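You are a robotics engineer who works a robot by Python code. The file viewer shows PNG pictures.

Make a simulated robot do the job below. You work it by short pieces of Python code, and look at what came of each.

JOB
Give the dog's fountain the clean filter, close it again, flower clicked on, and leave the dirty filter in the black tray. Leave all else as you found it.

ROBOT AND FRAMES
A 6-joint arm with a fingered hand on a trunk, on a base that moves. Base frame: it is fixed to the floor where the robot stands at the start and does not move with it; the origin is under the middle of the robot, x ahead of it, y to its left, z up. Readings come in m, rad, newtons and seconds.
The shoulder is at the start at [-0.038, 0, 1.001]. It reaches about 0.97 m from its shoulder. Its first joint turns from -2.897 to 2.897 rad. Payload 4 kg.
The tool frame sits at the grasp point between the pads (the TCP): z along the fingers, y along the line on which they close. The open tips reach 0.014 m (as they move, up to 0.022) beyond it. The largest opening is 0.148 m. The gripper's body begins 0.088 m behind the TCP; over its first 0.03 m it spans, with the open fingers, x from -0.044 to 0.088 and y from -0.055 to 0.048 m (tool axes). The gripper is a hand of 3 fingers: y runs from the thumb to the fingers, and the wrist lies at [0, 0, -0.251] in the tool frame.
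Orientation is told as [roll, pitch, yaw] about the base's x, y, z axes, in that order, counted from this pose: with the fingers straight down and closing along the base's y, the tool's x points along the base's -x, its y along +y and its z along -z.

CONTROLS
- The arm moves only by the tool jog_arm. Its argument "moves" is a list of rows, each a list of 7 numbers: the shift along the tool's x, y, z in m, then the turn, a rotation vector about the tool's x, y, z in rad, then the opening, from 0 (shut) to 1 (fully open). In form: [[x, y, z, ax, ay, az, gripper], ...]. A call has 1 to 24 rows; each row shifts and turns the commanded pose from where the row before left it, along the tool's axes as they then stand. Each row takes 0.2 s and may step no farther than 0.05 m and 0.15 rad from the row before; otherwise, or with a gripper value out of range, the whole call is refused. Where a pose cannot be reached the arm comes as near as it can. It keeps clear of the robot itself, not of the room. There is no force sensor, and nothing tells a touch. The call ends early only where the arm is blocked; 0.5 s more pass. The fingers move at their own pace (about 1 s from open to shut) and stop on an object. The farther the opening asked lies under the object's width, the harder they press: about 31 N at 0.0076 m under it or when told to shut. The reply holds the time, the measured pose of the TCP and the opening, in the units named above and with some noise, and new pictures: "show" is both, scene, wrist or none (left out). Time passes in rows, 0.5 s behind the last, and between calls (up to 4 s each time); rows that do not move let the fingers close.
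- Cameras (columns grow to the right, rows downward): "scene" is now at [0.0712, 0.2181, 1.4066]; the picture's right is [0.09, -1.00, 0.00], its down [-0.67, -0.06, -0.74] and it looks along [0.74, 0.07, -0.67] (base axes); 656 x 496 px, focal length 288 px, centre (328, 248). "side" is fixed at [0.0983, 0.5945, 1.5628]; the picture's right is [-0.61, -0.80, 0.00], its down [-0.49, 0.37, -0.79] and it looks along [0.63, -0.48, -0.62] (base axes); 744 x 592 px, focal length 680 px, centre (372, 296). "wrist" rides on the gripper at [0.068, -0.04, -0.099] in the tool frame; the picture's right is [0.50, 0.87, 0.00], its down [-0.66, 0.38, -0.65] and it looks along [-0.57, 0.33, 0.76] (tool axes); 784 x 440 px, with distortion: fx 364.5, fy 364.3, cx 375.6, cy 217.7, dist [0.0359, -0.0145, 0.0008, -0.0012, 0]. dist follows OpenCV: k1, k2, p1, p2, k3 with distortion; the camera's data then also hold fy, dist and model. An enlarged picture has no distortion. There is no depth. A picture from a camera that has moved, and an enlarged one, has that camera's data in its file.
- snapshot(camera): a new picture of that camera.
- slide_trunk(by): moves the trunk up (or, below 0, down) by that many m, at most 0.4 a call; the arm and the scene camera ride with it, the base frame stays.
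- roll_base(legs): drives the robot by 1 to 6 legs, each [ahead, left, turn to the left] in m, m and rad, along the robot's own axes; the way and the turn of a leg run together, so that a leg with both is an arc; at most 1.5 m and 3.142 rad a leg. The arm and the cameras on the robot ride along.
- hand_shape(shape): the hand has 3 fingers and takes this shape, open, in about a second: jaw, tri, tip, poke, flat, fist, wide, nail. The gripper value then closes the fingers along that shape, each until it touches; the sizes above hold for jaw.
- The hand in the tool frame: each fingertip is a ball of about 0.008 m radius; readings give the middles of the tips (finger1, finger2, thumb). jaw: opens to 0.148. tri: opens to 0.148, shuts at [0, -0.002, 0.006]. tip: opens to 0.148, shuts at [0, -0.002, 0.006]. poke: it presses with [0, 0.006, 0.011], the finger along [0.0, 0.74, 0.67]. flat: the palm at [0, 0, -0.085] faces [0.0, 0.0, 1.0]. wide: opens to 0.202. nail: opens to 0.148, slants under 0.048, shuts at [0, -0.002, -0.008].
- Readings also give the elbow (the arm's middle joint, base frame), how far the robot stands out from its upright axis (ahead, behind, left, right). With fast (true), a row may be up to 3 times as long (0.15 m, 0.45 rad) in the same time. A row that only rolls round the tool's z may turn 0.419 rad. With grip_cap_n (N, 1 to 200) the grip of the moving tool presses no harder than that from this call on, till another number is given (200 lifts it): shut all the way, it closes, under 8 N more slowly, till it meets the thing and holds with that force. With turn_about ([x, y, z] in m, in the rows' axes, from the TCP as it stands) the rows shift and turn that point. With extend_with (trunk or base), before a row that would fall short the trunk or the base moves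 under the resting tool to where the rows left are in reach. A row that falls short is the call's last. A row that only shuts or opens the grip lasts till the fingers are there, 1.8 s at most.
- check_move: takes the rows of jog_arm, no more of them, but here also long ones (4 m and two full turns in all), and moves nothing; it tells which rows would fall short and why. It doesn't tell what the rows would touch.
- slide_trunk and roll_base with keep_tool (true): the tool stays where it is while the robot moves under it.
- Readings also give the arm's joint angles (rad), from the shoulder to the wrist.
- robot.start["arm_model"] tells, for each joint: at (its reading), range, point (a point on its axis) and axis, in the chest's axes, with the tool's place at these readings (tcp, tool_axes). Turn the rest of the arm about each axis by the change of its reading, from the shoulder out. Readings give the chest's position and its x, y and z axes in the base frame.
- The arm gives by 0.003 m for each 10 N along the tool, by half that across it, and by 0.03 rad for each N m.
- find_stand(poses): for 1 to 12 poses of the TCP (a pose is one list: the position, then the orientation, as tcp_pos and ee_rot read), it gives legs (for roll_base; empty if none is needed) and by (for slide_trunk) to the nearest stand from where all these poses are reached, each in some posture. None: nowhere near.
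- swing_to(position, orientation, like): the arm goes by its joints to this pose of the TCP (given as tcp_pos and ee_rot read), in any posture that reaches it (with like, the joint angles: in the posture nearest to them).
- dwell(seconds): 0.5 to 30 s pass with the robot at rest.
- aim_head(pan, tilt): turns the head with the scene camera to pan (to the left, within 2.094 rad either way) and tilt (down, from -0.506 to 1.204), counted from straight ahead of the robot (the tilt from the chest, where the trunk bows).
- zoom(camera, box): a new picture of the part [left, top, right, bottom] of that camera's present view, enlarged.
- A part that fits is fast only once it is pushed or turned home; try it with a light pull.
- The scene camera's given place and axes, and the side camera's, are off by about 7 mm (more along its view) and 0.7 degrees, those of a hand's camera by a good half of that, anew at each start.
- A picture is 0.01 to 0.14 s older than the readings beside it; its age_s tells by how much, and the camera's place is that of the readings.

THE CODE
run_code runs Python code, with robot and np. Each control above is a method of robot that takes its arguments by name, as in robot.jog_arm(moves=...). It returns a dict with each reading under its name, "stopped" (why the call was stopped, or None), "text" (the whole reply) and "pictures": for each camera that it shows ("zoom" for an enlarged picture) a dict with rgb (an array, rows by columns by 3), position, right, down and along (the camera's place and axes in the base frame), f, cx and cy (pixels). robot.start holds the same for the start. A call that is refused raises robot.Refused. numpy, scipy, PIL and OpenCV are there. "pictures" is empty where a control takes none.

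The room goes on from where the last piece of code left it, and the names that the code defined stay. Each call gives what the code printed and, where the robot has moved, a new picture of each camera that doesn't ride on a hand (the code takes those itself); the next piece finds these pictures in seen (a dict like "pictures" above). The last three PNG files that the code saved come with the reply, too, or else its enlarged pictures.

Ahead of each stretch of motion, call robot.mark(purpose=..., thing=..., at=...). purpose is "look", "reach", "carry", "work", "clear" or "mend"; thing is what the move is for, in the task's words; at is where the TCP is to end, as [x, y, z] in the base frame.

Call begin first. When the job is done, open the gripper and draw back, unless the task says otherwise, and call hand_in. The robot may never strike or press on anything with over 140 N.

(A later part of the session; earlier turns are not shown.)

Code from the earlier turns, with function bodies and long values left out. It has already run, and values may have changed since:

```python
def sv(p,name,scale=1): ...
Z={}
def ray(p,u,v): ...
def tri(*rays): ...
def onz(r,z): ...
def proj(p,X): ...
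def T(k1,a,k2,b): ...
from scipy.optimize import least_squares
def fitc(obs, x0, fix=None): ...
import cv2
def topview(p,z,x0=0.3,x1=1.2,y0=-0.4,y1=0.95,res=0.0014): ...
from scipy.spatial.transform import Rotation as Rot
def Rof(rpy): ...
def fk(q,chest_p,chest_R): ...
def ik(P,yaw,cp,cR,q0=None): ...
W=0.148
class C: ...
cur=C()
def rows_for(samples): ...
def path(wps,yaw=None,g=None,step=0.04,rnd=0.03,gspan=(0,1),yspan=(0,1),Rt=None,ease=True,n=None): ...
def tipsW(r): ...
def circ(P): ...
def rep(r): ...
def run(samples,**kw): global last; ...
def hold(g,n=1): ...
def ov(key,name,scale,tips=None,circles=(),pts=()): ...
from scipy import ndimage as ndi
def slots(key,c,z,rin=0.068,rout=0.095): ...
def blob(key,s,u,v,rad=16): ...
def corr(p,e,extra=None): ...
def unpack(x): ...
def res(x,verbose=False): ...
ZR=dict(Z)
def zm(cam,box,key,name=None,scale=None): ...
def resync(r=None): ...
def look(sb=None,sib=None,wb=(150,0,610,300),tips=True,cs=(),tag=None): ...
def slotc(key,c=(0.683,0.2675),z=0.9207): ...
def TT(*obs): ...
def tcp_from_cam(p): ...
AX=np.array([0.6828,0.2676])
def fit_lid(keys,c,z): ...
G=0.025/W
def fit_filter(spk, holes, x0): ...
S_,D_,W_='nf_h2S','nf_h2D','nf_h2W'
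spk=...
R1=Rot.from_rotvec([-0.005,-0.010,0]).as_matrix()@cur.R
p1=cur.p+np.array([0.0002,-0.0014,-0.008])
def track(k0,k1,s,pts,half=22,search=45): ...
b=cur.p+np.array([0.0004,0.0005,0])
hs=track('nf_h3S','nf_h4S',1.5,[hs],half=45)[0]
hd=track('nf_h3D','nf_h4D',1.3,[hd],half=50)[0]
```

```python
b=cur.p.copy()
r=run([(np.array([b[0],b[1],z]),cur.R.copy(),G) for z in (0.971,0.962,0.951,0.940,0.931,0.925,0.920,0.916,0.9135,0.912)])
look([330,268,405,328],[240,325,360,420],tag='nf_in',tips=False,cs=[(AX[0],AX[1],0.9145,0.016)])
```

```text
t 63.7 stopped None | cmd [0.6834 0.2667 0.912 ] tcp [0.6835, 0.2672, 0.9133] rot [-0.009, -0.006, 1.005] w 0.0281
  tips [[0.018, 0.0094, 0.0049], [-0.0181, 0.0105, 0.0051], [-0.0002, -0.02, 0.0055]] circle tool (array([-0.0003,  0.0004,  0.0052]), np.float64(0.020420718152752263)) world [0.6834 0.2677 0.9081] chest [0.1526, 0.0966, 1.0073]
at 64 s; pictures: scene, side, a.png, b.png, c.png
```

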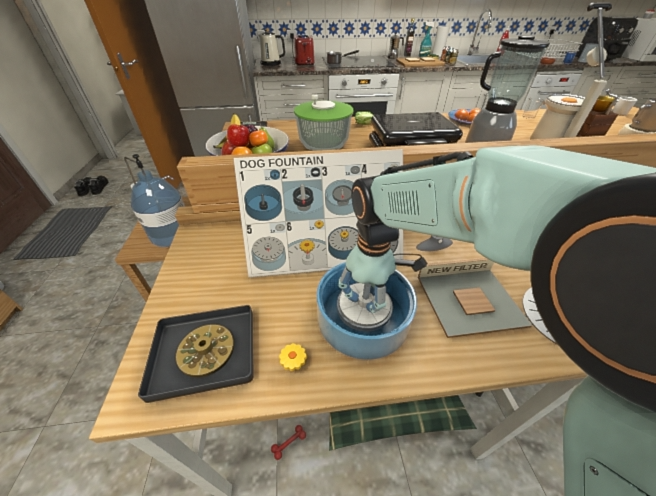

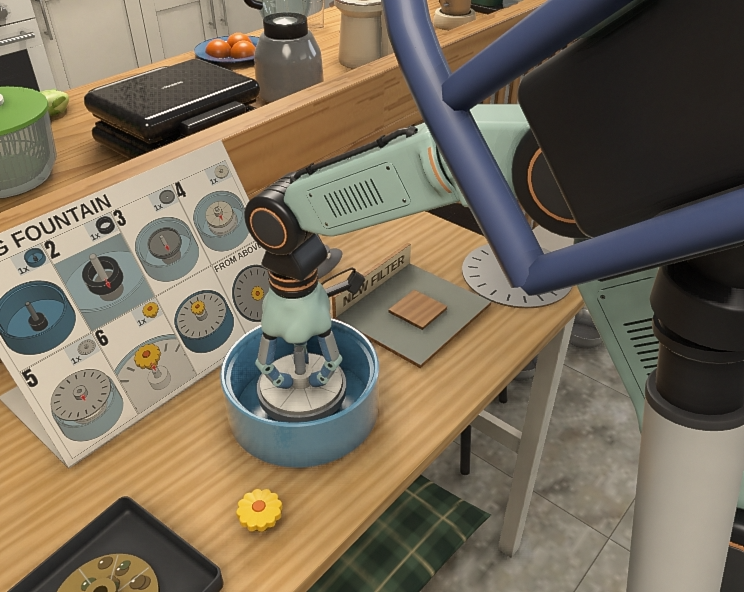

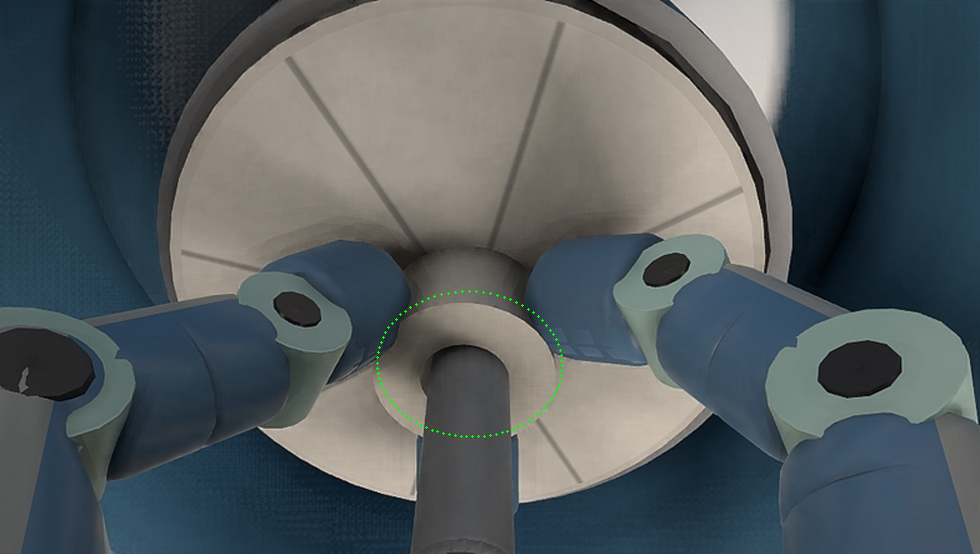

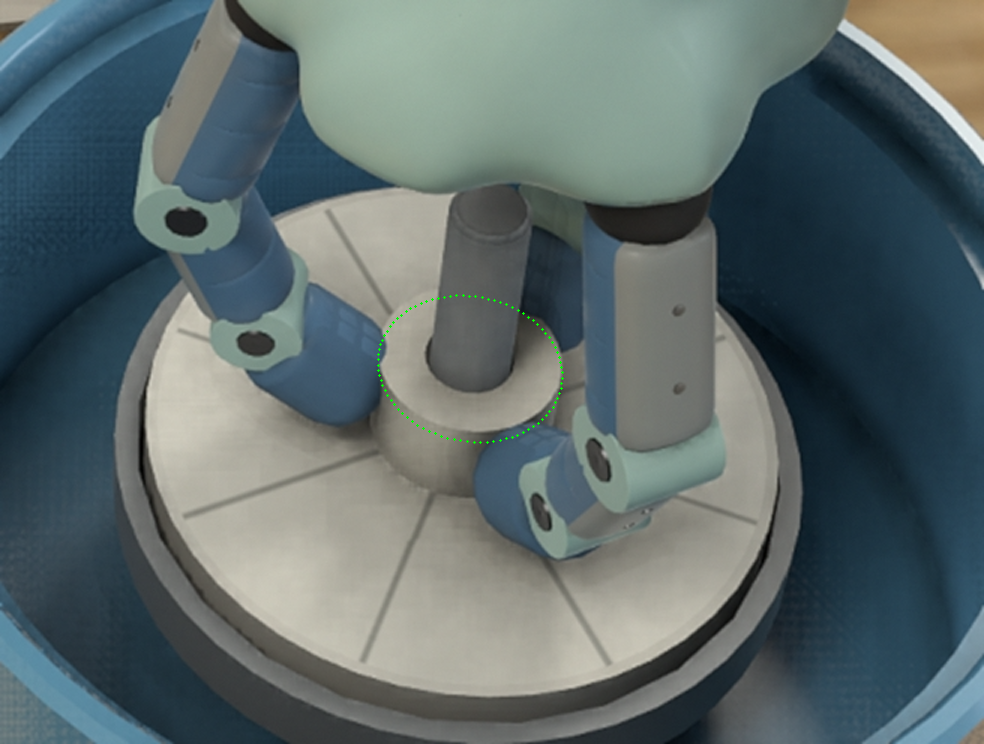

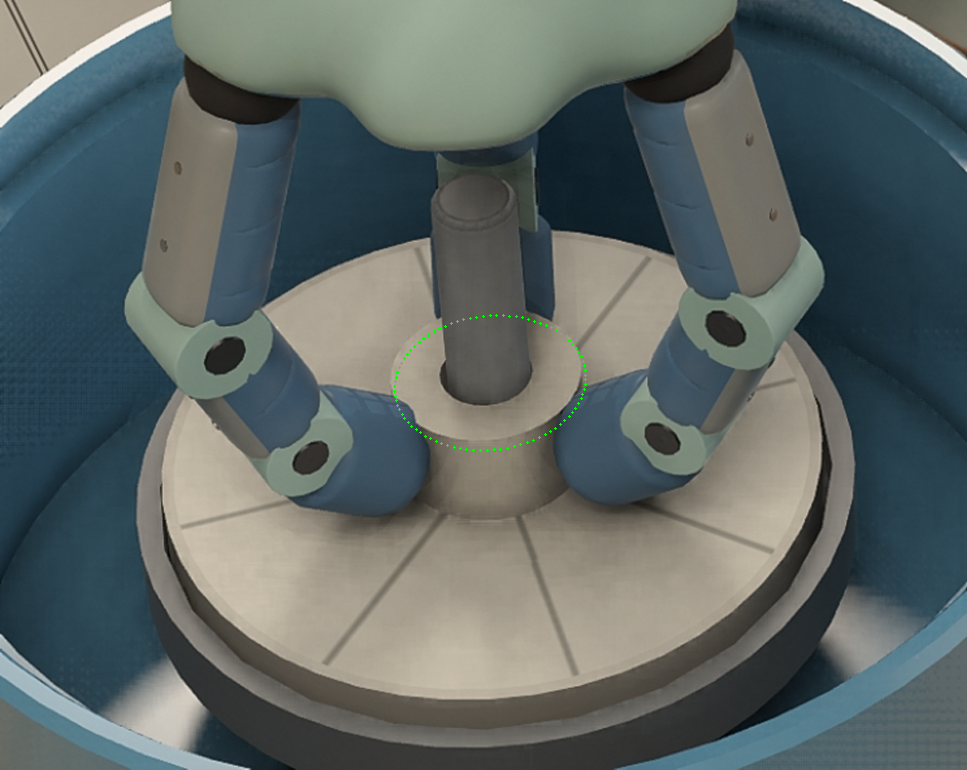

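```python
b=cur.p.copy()
r=run([(np.array([b[0]-0.0003,b[1],z]),cur.R.copy(),G) for z in (0.9105,0.9095)])
robot.mark(purpose='clear',thing='clean filter',at=[AX[0],AX[1],0.975])
b=cur.p.copy(); Rv=Rof([0,0,1.0])
s=[(b+[0,0,0.0003],cur.R.copy(),0.036/W),(b+[0,0,0.001],cur.R.copy(),0.048/W),(b+[0,0,0.005],cur.R.copy(),0.054/W),(b+[0,0,0.03],Rv,0.058/W),(b+[0,0,0.066],Rv,0.06/W)]
r=run(s)
robot.mark(purpose='reach',thing='fountain lid',at=[0.724,-0.2113,0.8635])
LB=np.array([0.7240,-0.2113])
s=path([[AX[0]+0.002,AX[1]-0.025,0.993],[0.70,0.08,0.985],[LB[0]+0.001,LB[1],0.94],[LB[0]+0.001,LB[1],0.876]],yaw=0.35,step=0.045,rnd=[0.02,0.08,0.035],yspan=(0.05,0.8))
s+=[(np.array([LB[0]+0.001,LB[1],z]),s[-1][1],s[-1][2]) for z in (0.867,0.8635)]
print(len(s)); r=run(s)
look([510,265,640,365],None,tag='lid_pre2',cs=[(LB[0],LB[1],0.867,0.021)])
zm('side',[215,310,390,450],'in2D'); zm('scene',[335,275,398,335],'in2S'); sv(ZR['in2D'],'c.png',1.3)
print(fit_lid(['lid_pre2S'],LB,0.847), tcp_from_cam(ZR['lid_pre2W']))
```

```text
t 64.6 stopped None | cmd [0.6831 0.2667 0.9095] tcp [0.6837, 0.2666, 0.91] rot [-0.014, -0.006, 1.003] w 0.0281
  tips [[0.018, 0.0094, 0.0049], [-0.0183, 0.0105, 0.005], [-0.0002, -0.02, 0.0055]] circle tool (array([-0.0004,  0.0005,  0.0051]), np.float64(0.020481399233723722)) world [0.6836 0.2672 0.9049] chest [0.1526, 0.0966, 1.0073]
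t 66.7 stopped None | cmd [0.6831 0.2667 0.9755] tcp [0.681, 0.2673, 0.9757] rot [-0.003, 0.0, 1.004] w 0.0594
  tips [[0.0336, 0.0192, 0.0059], [-0.0329, 0.0184, 0.0057], [0.0005, -0.0385, 0.006]] circle tool (array([ 0.0006, -0.0002,  0.0059]), np.float64(0.038299021069121565)) world [0.6809 0.2667 0.9698] chest [0.1529, 0.0967, 1.0073]
16
t 70.2 stopped None | cmd [ 0.725  -0.2113  0.8635] tcp [0.7236, -0.2126, 0.8633] rot [-0.002, 0.004, 0.349] w 0.0594
  tips [[0.0336, 0.0192, 0.0059], [-0.0329, 0.0184, 0.0057], [0.0005, -0.0385, 0.006]] circle tool (array([ 0.0006, -0.0002,  0.0059]), np.float64(0.038299021069121565)) world [ 0.7231 -0.213   0.8574] chest [0.1528, 0.0966, 1.0073]
(array([ 0.7234, -0.2108,  0.8472,  0.0006,  0.0012,  0.0419]), 15, np.float64(0.08772721848600895)) (array([ 0.7238, -0.2118,  0.8629]), array([-0.0028,  0.0048,  0.3519]))
at 70 s; pictures: scene, side, a.png, b.png, c.png
```

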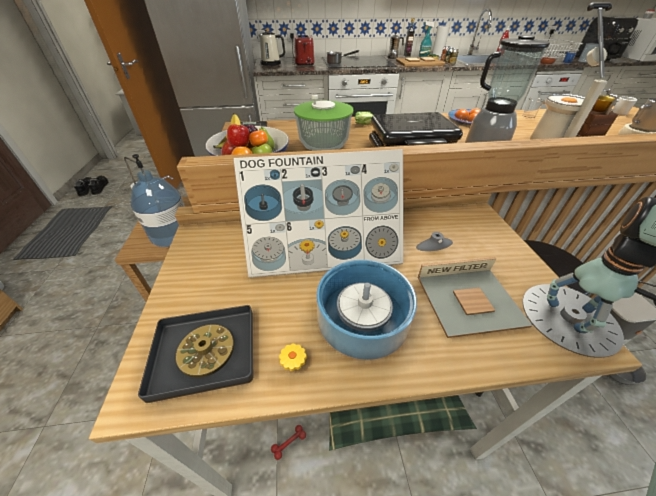

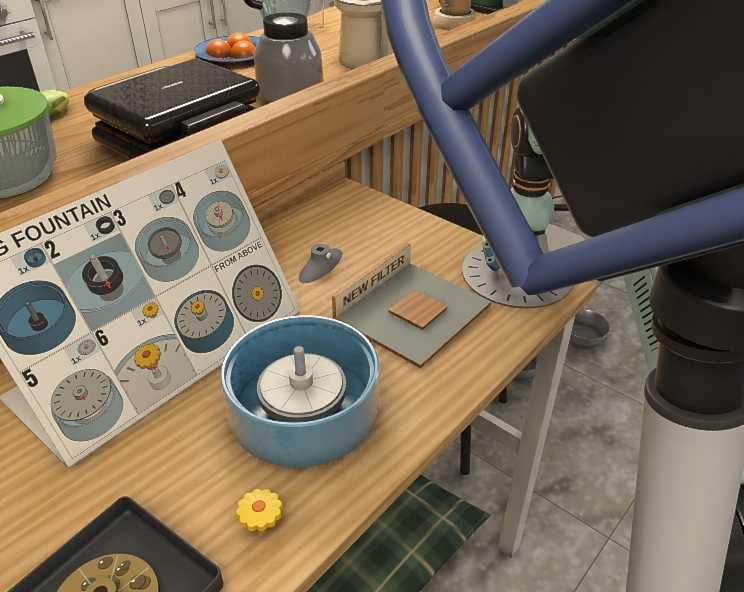

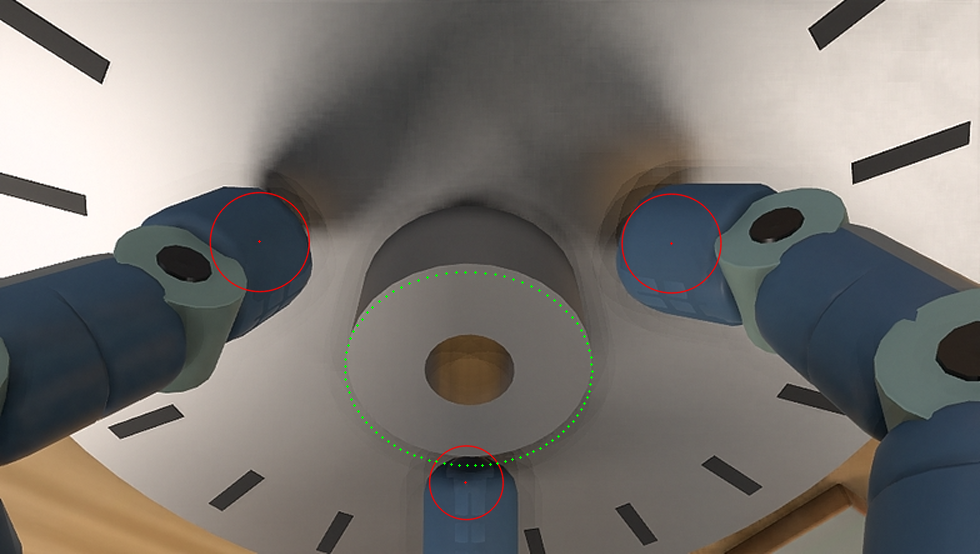

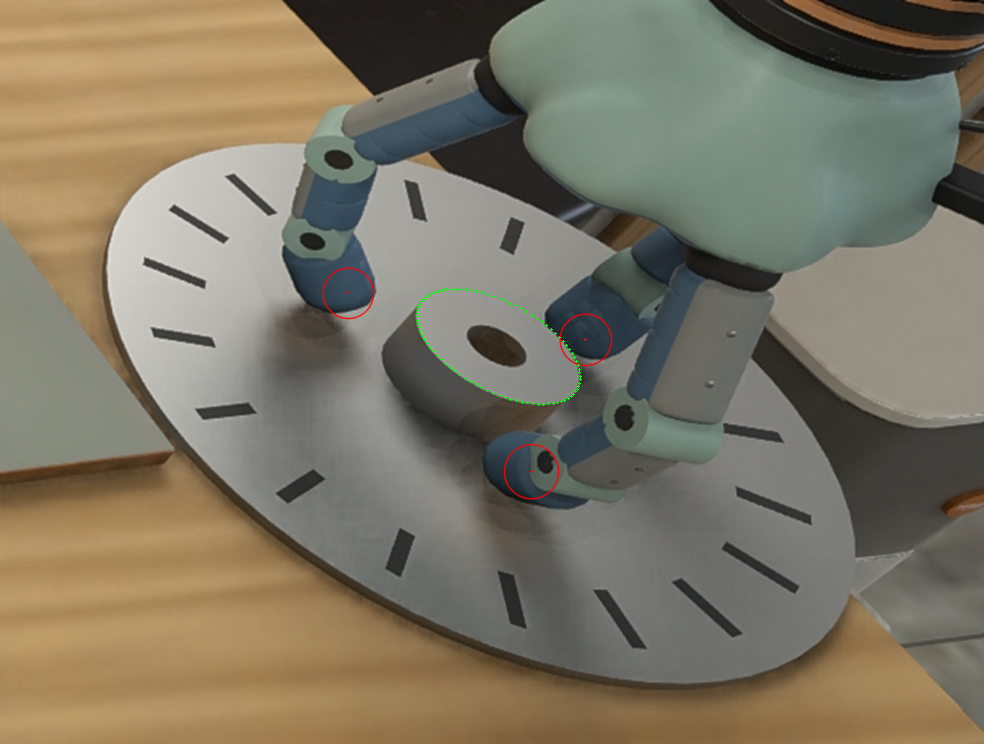

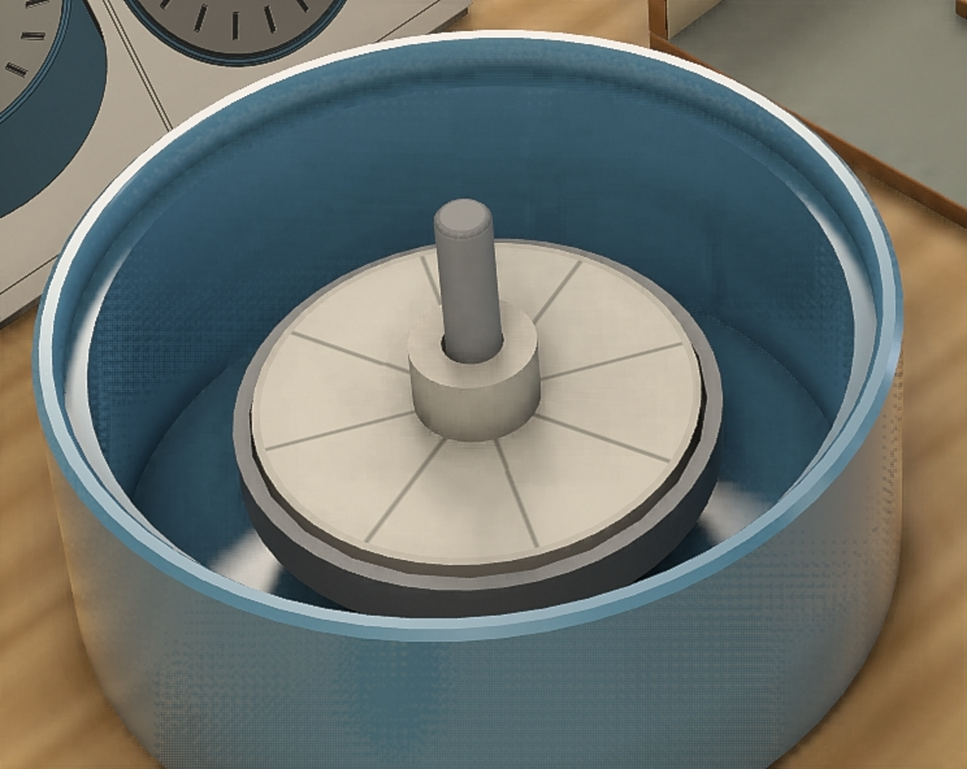

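```python
GL=0.034/W
robot.mark(purpose='carry',thing='fountain lid',at=[AX[0],AX[1],0.936])
p1=cur.p+np.array([-0.0003,0.0003,0])
s=[(p1,cur.R.copy(),0.047/W),(p1,cur.R.copy(),GL)]+[(p1+np.array([0,0,dz]),cur.R.copy(),GL) for dz in (0.0,0.003,0.010,0.022)]
r=run(s)
c,rad=circ(r['fingertips'])
if r['gripper_width']>0.0345 and np.hypot(c[0],c[1])<0.003:
    s=path([[LB[0],LB[1],0.965],[0.70,0.06,0.998],[AX[0]+0.001,AX[1]-0.012,0.996],[AX[0],AX[1]-0.0008,0.988]],yaw=1.0,step=0.038,rnd=[0.05,0.08,0.008],yspan=(0.15,0.85))
    print(len(s)); r=run(s)
    look([308,232,432,345],[205,275,395,420],wb=(0,0,784,440),tag='lid_h1',tips=False)
    print(fit_lid(['lid_h1S','lid_h1D'],AX,0.973))
else:
    look([510,265,640,365],None,tag='lid_g2')
```

```text
t 72.4 stopped None | cmd [ 0.7247 -0.211   0.8855] tcp [0.7258, -0.2119, 0.8851] rot [-0.003, 0.004, 0.349] w 0.0425
  tips [[0.0223, 0.0133, 0.004], [-0.0212, 0.0109, 0.003], [-0.0004, -0.0262, 0.0038]] circle tool (array([ 0.0013, -0.0009,  0.0036]), np.float64(0.025369785910258645)) world [ 0.7249 -0.2132  0.8815] chest [0.1529, 0.0967, 1.0073]
16
t 76.0 stopped None | cmd [0.6828 0.2668 0.988 ] tcp [0.6815, 0.2684, 0.9855] rot [-0.002, 0.001, 0.997] w 0.0425
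  tips [[0.0224, 0.012, 0.0035], [-0.0196, 0.0106, 0.0029], [-0.0004, -0.0262, 0.0038]] circle tool (array([ 0.0018, -0.0016,  0.0034]), np.float64(0.024673712204454835)) world [0.6819 0.266  0.9821] chest [0.153, 0.0967, 1.0073]
(array([ 0.6799,  0.2677,  0.9701,  0.0049, -0.006 , -0.0248]), 29, np.float64(0.08304807031859696))
at 76 s; pictures: scene, side, a.png, b.png, c.png
```

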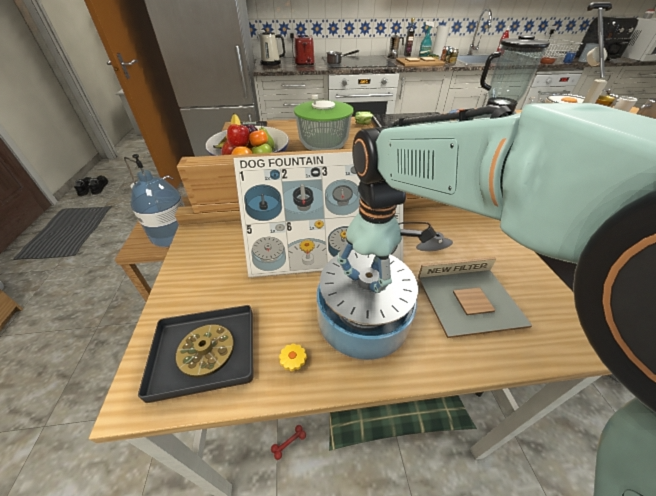

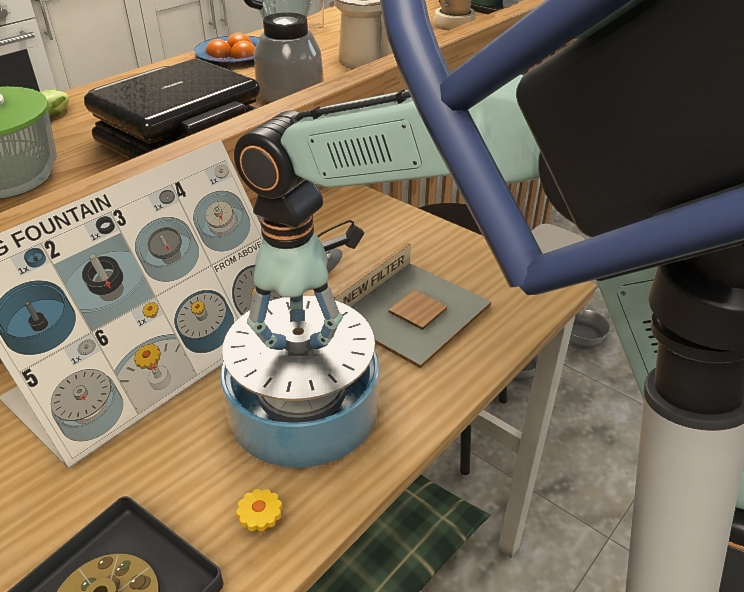

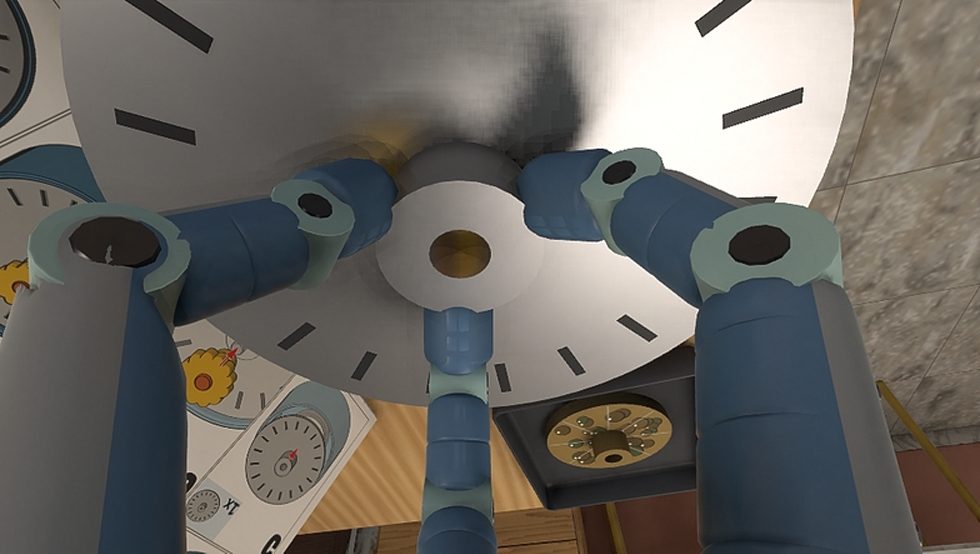

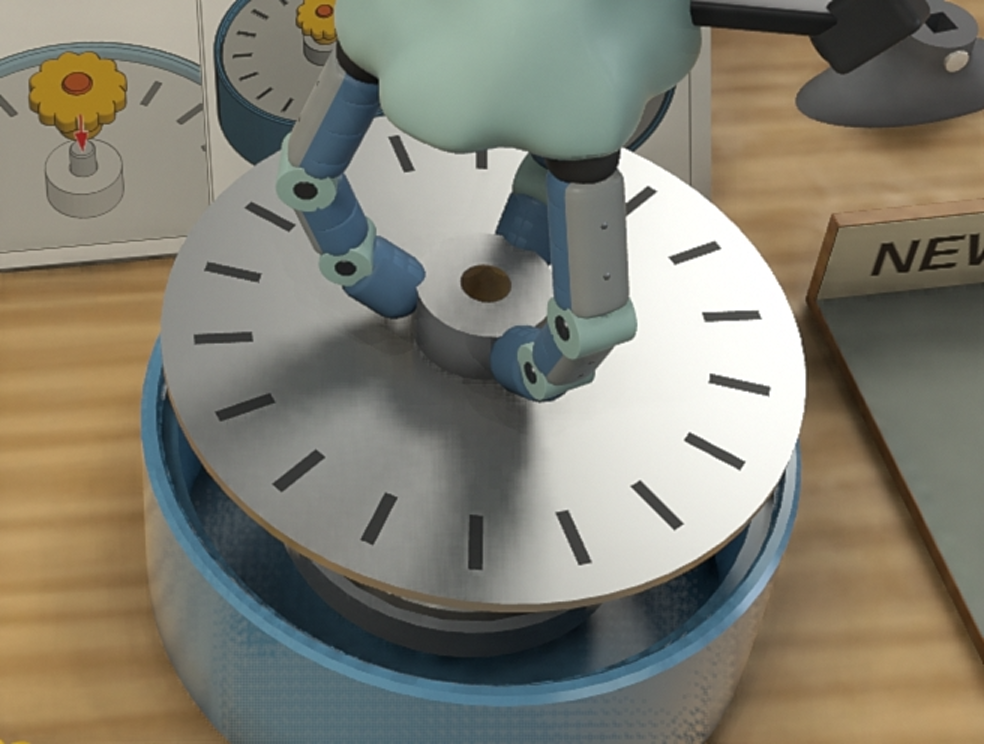

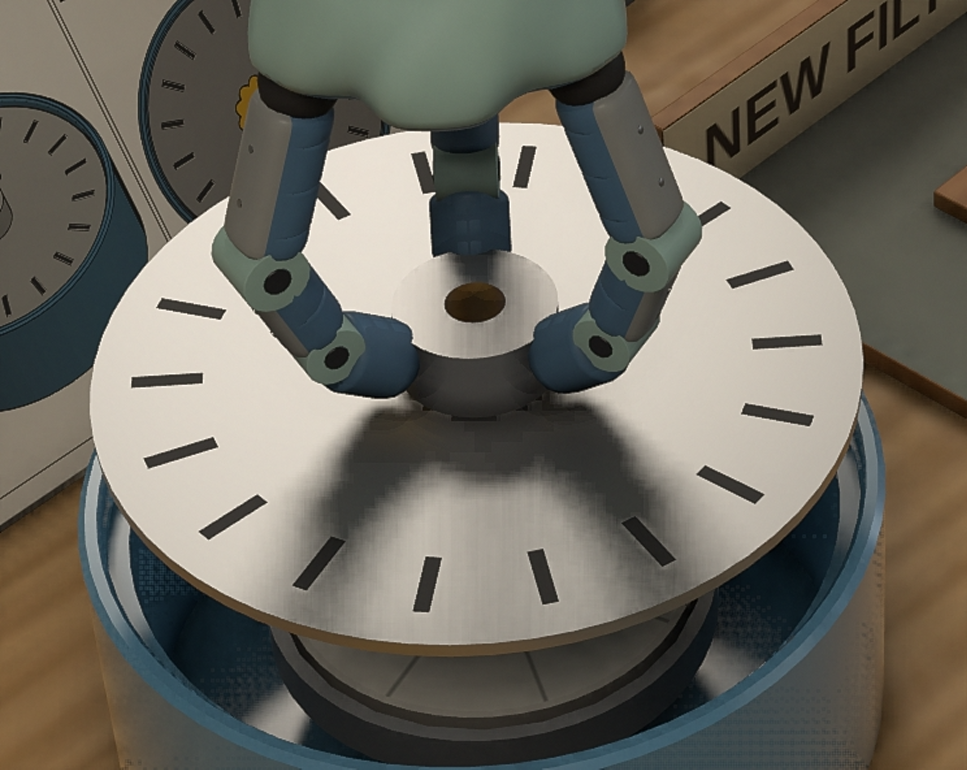

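```python
p1=cur.p+np.array([0.0022,0.0002,-0.0065])
r=run([(cur.p+(p1-cur.p)*np.array([1,1,0.5]),cur.R.copy(),GL),(p1,cur.R.copy(),GL)])
def lidpose(z,tag='lp'):
    zm('scene',[308,240,432,350],tag+'S','b.png'); zm('side',[205,285,395,430],tag+'D','c.png')
    x=fit_lid([tag+'S',tag+'D'],AX,z); print(x); return x[0]
x=lidpose(0.966)
```

```text
t 76.8 stopped None | cmd [0.685  0.267  0.9815] tcp [0.6836, 0.2687, 0.9798] rot [-0.002, -0.001, 0.997] w 0.0425
  tips [[0.0224, 0.012, 0.0035], [-0.0201, 0.0119, 0.0024], [-0.0004, -0.0262, 0.0038]] circle tool (array([ 0.0012, -0.0012,  0.0032]), np.float64(0.025010556952827414)) world [0.684  0.267  0.9766] chest [0.153, 0.0967, 1.0073]
(array([ 0.6834,  0.2673,  0.9641,  0.0066, -0.0066, -0.0236]), 29, np.float64(0.13199158051264703))
at 77 s; pictures: scene, side, b.png, c.png
```

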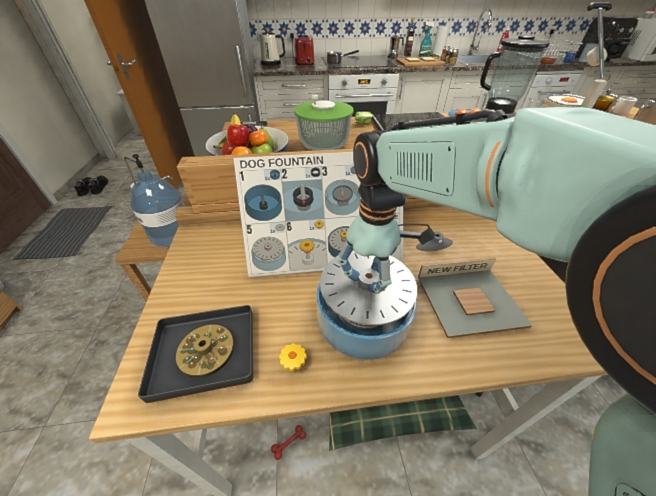

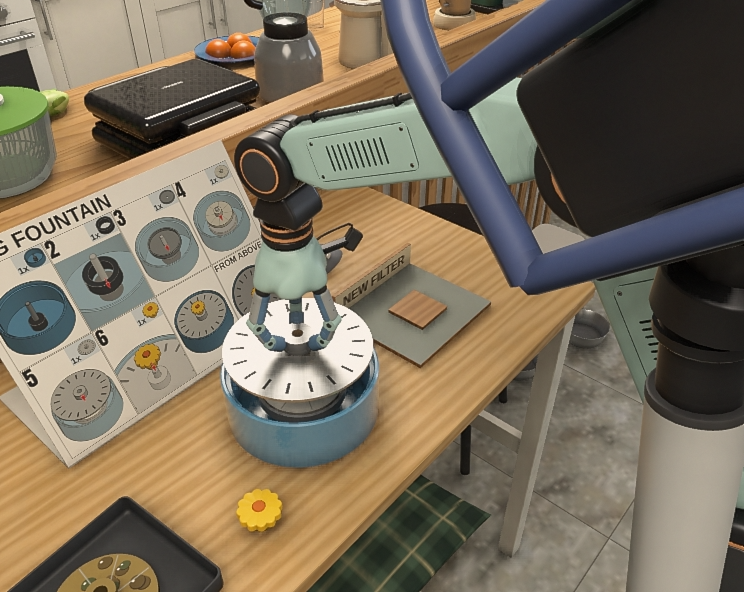

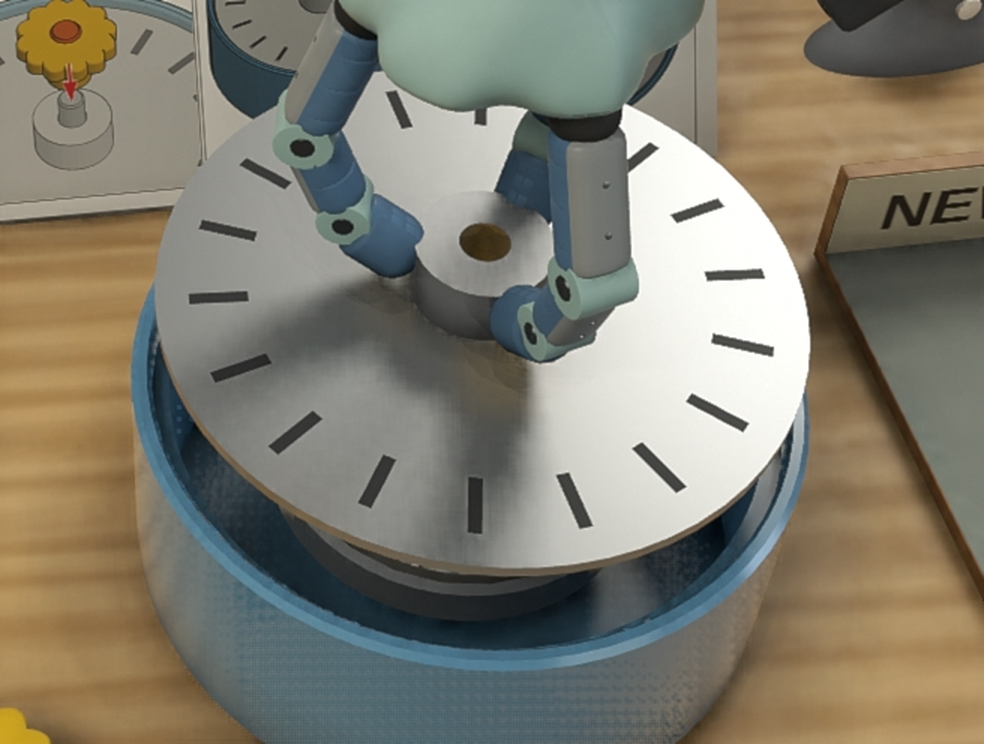

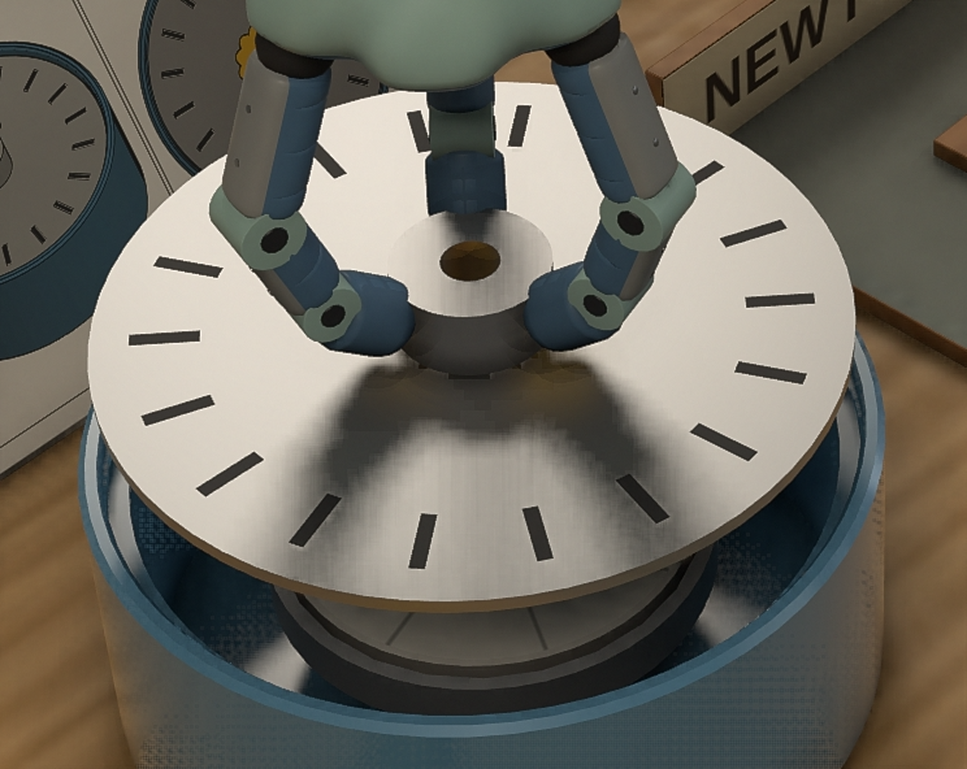

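```python
b=cur.p+np.array([-0.0005,0.0002,0]); R1=Rot.from_rotvec([-0.003,0.003,0]).as_matrix()@cur.R
r=run([(b+np.array([0,0,-dz]),R1,GL) for dz in (0.0015,0.004,0.007,0.011)])
x=lidpose(0.954)
```

```text
t 78.0 stopped None | cmd [0.6845 0.2672 0.9705] tcp [0.6848, 0.2681, 0.9706] rot [-0.002, -0.001, 0.997] w 0.0425
  tips [[0.0224, 0.012, 0.0035], [-0.0201, 0.0119, 0.0024], [-0.0004, -0.0262, 0.0038]] circle tool (array([ 0.0012, -0.0012,  0.0032]), np.float64(0.025010556952827414)) world [0.6852 0.2664 0.9674] chest [0.1529, 0.0968, 1.0073]
(array([ 0.683 ,  0.2668,  0.9536,  0.0078, -0.0061, -0.0236]), 29, np.float64(0.10299351998624218))
at 78 s; pictures: scene, side, b.png, c.png
```

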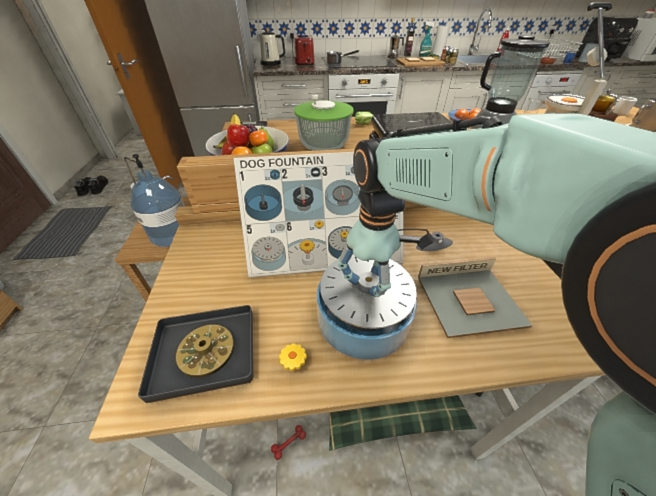

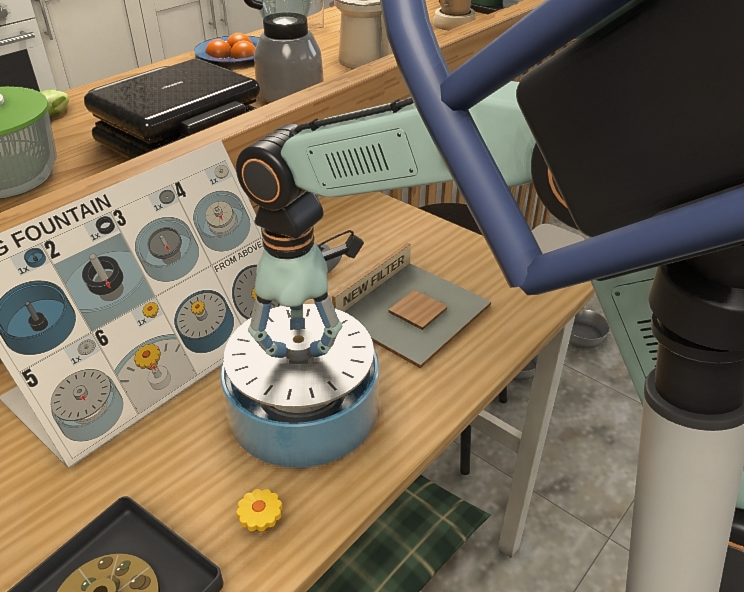

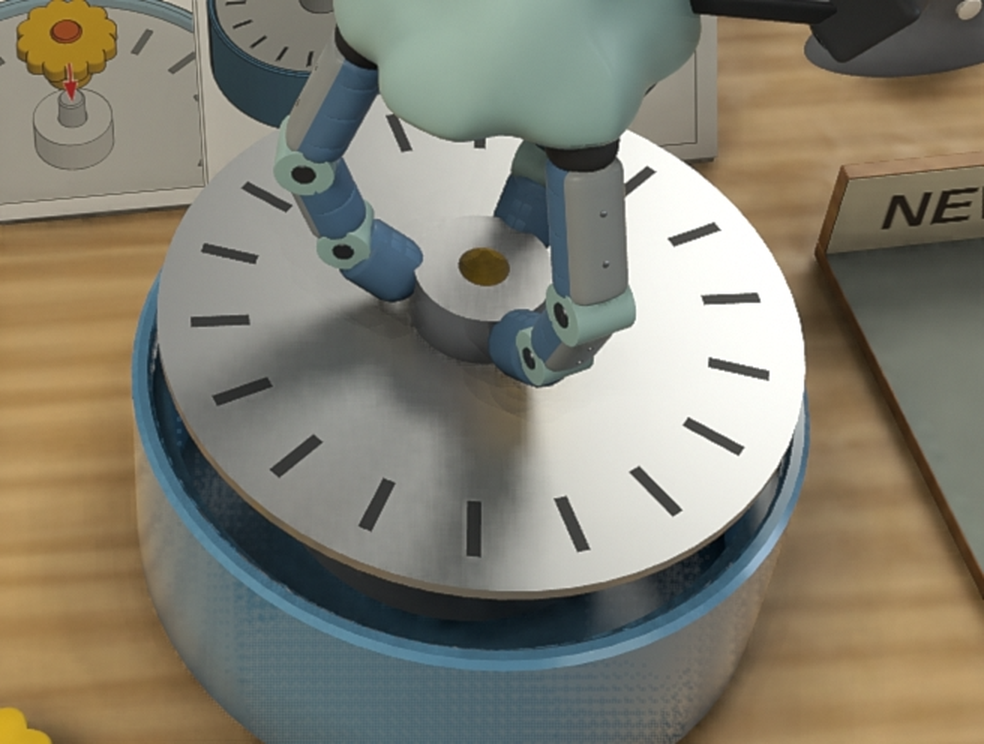

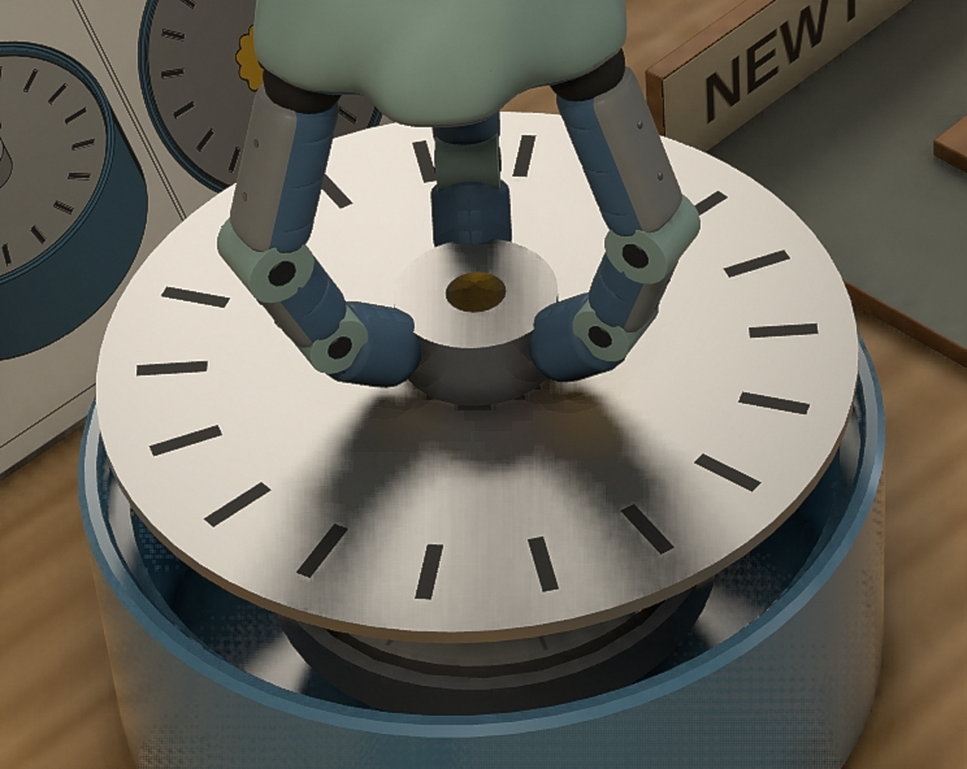

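```python
b=cur.p+np.array([-0.0002,0.0007,0])
r=run([(np.array([b[0],b[1],z]),cur.R.copy(),GL) for z in (0.966,0.959,0.952,0.947,0.943,0.940,0.938,0.937)])
x=lidpose(0.921)
```

```text
t 80.0 stopped None | cmd [0.6843 0.2679 0.937 ] tcp [0.6838, 0.2673, 0.938] rot [-0.002, -0.001, 0.997] w 0.0425
  tips [[0.0224, 0.012, 0.0035], [-0.0201, 0.0119, 0.0024], [-0.0004, -0.0262, 0.0038]] circle tool (array([ 0.0012, -0.0012,  0.0032]), np.float64(0.025010556952827414)) world [0.6842 0.2656 0.9348] chest [0.1529, 0.0967, 1.0073]
(array([ 0.683 ,  0.267 ,  0.922 ,  0.0064, -0.0066, -0.0243]), 27, np.float64(0.18473609613005237))
at 80 s; pictures: scene, side, b.png, c.png
```

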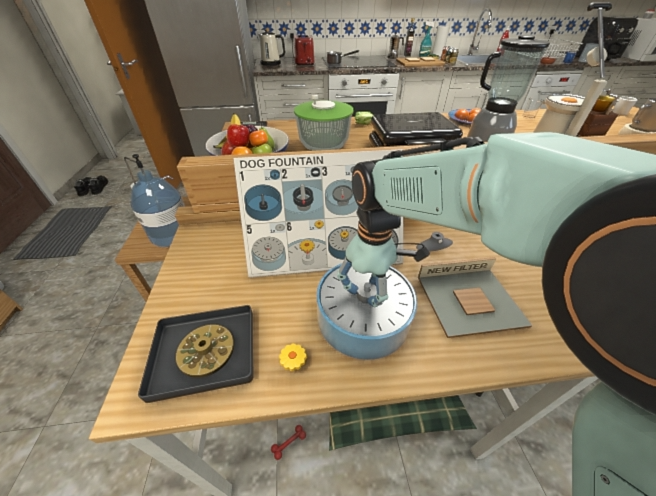

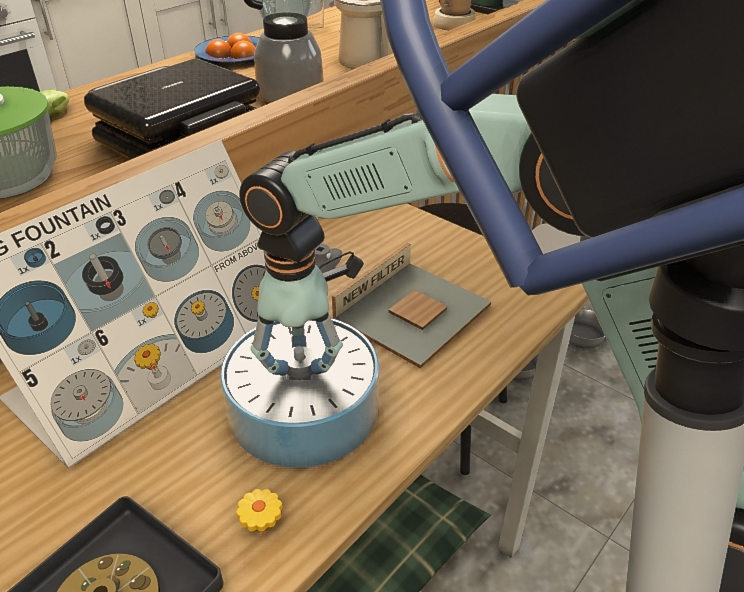

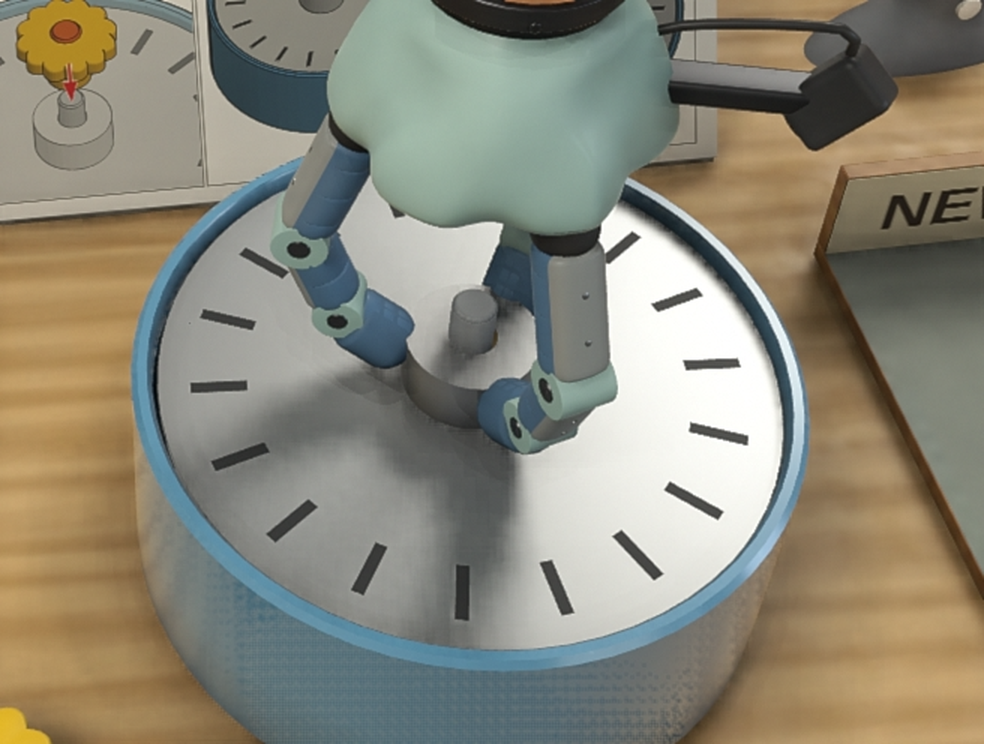

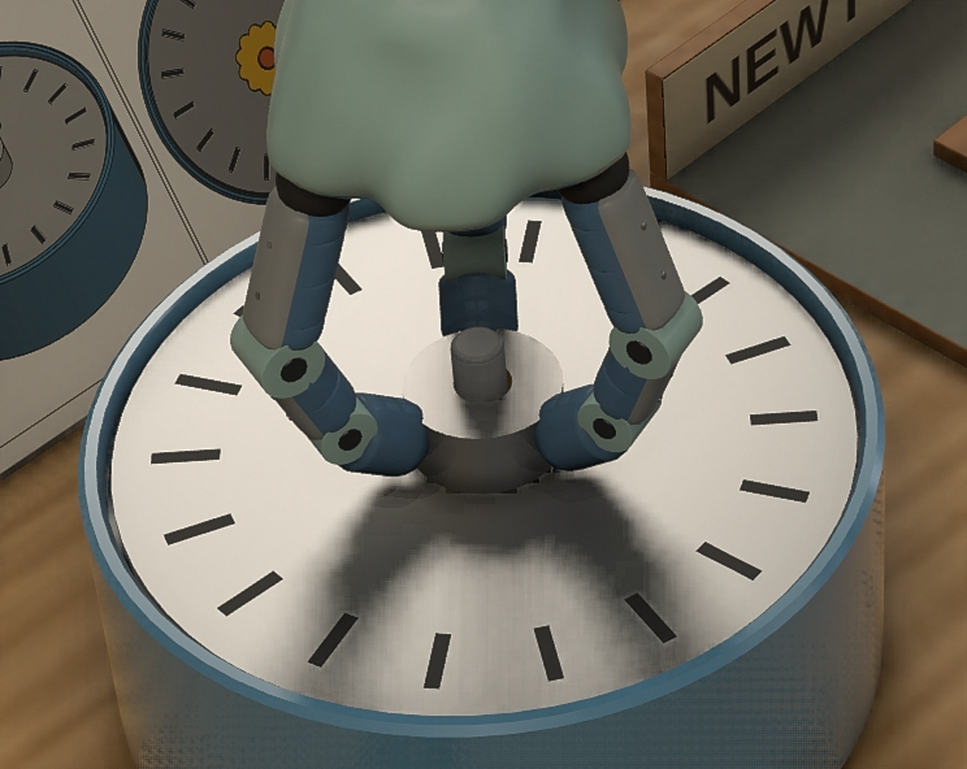

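```python
zm('scene',[268,337,318,379],'fS','b.png'); zm('side',[215,475,305,547],'fD','c.png')
def yellow_phase(key,c,z):
    p=Z[key]; a=np.radians(np.arange(0,360,1.0)); rr=np.arange(0.02,0.03,0.0001)
    P=np.stack([c[0]+rr[None]*np.cos(a)[:,None],c[1]+rr[None]*np.sin(a)[:,None],np.full((360,len(rr)),z)],-1)
    uv=(proj(p,P)-0.5).astype(np.float32); im=cv2.remap(p['rgb'],uv[...,0],uv[...,1],cv2.INTER_LINEAR).astype(float)
    return im
def orange(key):
    im=Z[key]['rgb'].astype(float); m=(im[...,0]>im[...,1]*1.55)&(im[...,0]>110); m=ndi.binary_opening(m,iterations=2); lab,n=ndi.label(m)
    i=np.argmax(ndi.sum(m,lab,range(1,n+1)))+1; y,x=ndi.center_of_mass(lab==i); return x+.5,y+.5,(lab==i).sum()
a=orange('fS');b=orange('fD');print(a,b,TT(('fS',1,*a[:2]),('fD',1,*b[:2])))
for k1,k2 in [('sc_flc','si_flc'),('tubeS','tubeD')]:
    a=orange(k1);b=orange(k2);print(k1,a,b,TT((k1,1,*a[:2]),(k2,1,*b[:2])))
```

```text
(np.float64(322.1446491849752), np.float64(215.0967399007796), np.int64(7055)) (np.float64(361.979495626491), np.float64(256.6957287288424), np.int64(8803)) (array([0.558 , 0.4084, 0.8767]), [np.float64(7.830075528053022e-05), np.float64(7.830075528068243e-05)])
sc_flc (np.float64(325.53570140641904), np.float64(168.12567616300035), np.int64(2773)) (np.float64(353.5466817627591), np.float64(179.15075770771642), np.int64(5741)) (array([0.6829, 0.2676, 0.9749]), [np.float64(4.825125809159652e-05), np.float64(4.825125809159125e-05)])
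tubeS (np.float64(328.80332922318127), np.float64(124.0419235511714), np.int64(3244)) (np.float64(351.15412621359224), np.float64(112.7245145631068), np.int64(4120)) (array([0.6814, 0.2671, 1.0063]), [np.float64(1.3299333763710738e-05), np.float64(1.3299333763361827e-05)])
at 80 s; pictures: b.png, c.png
```

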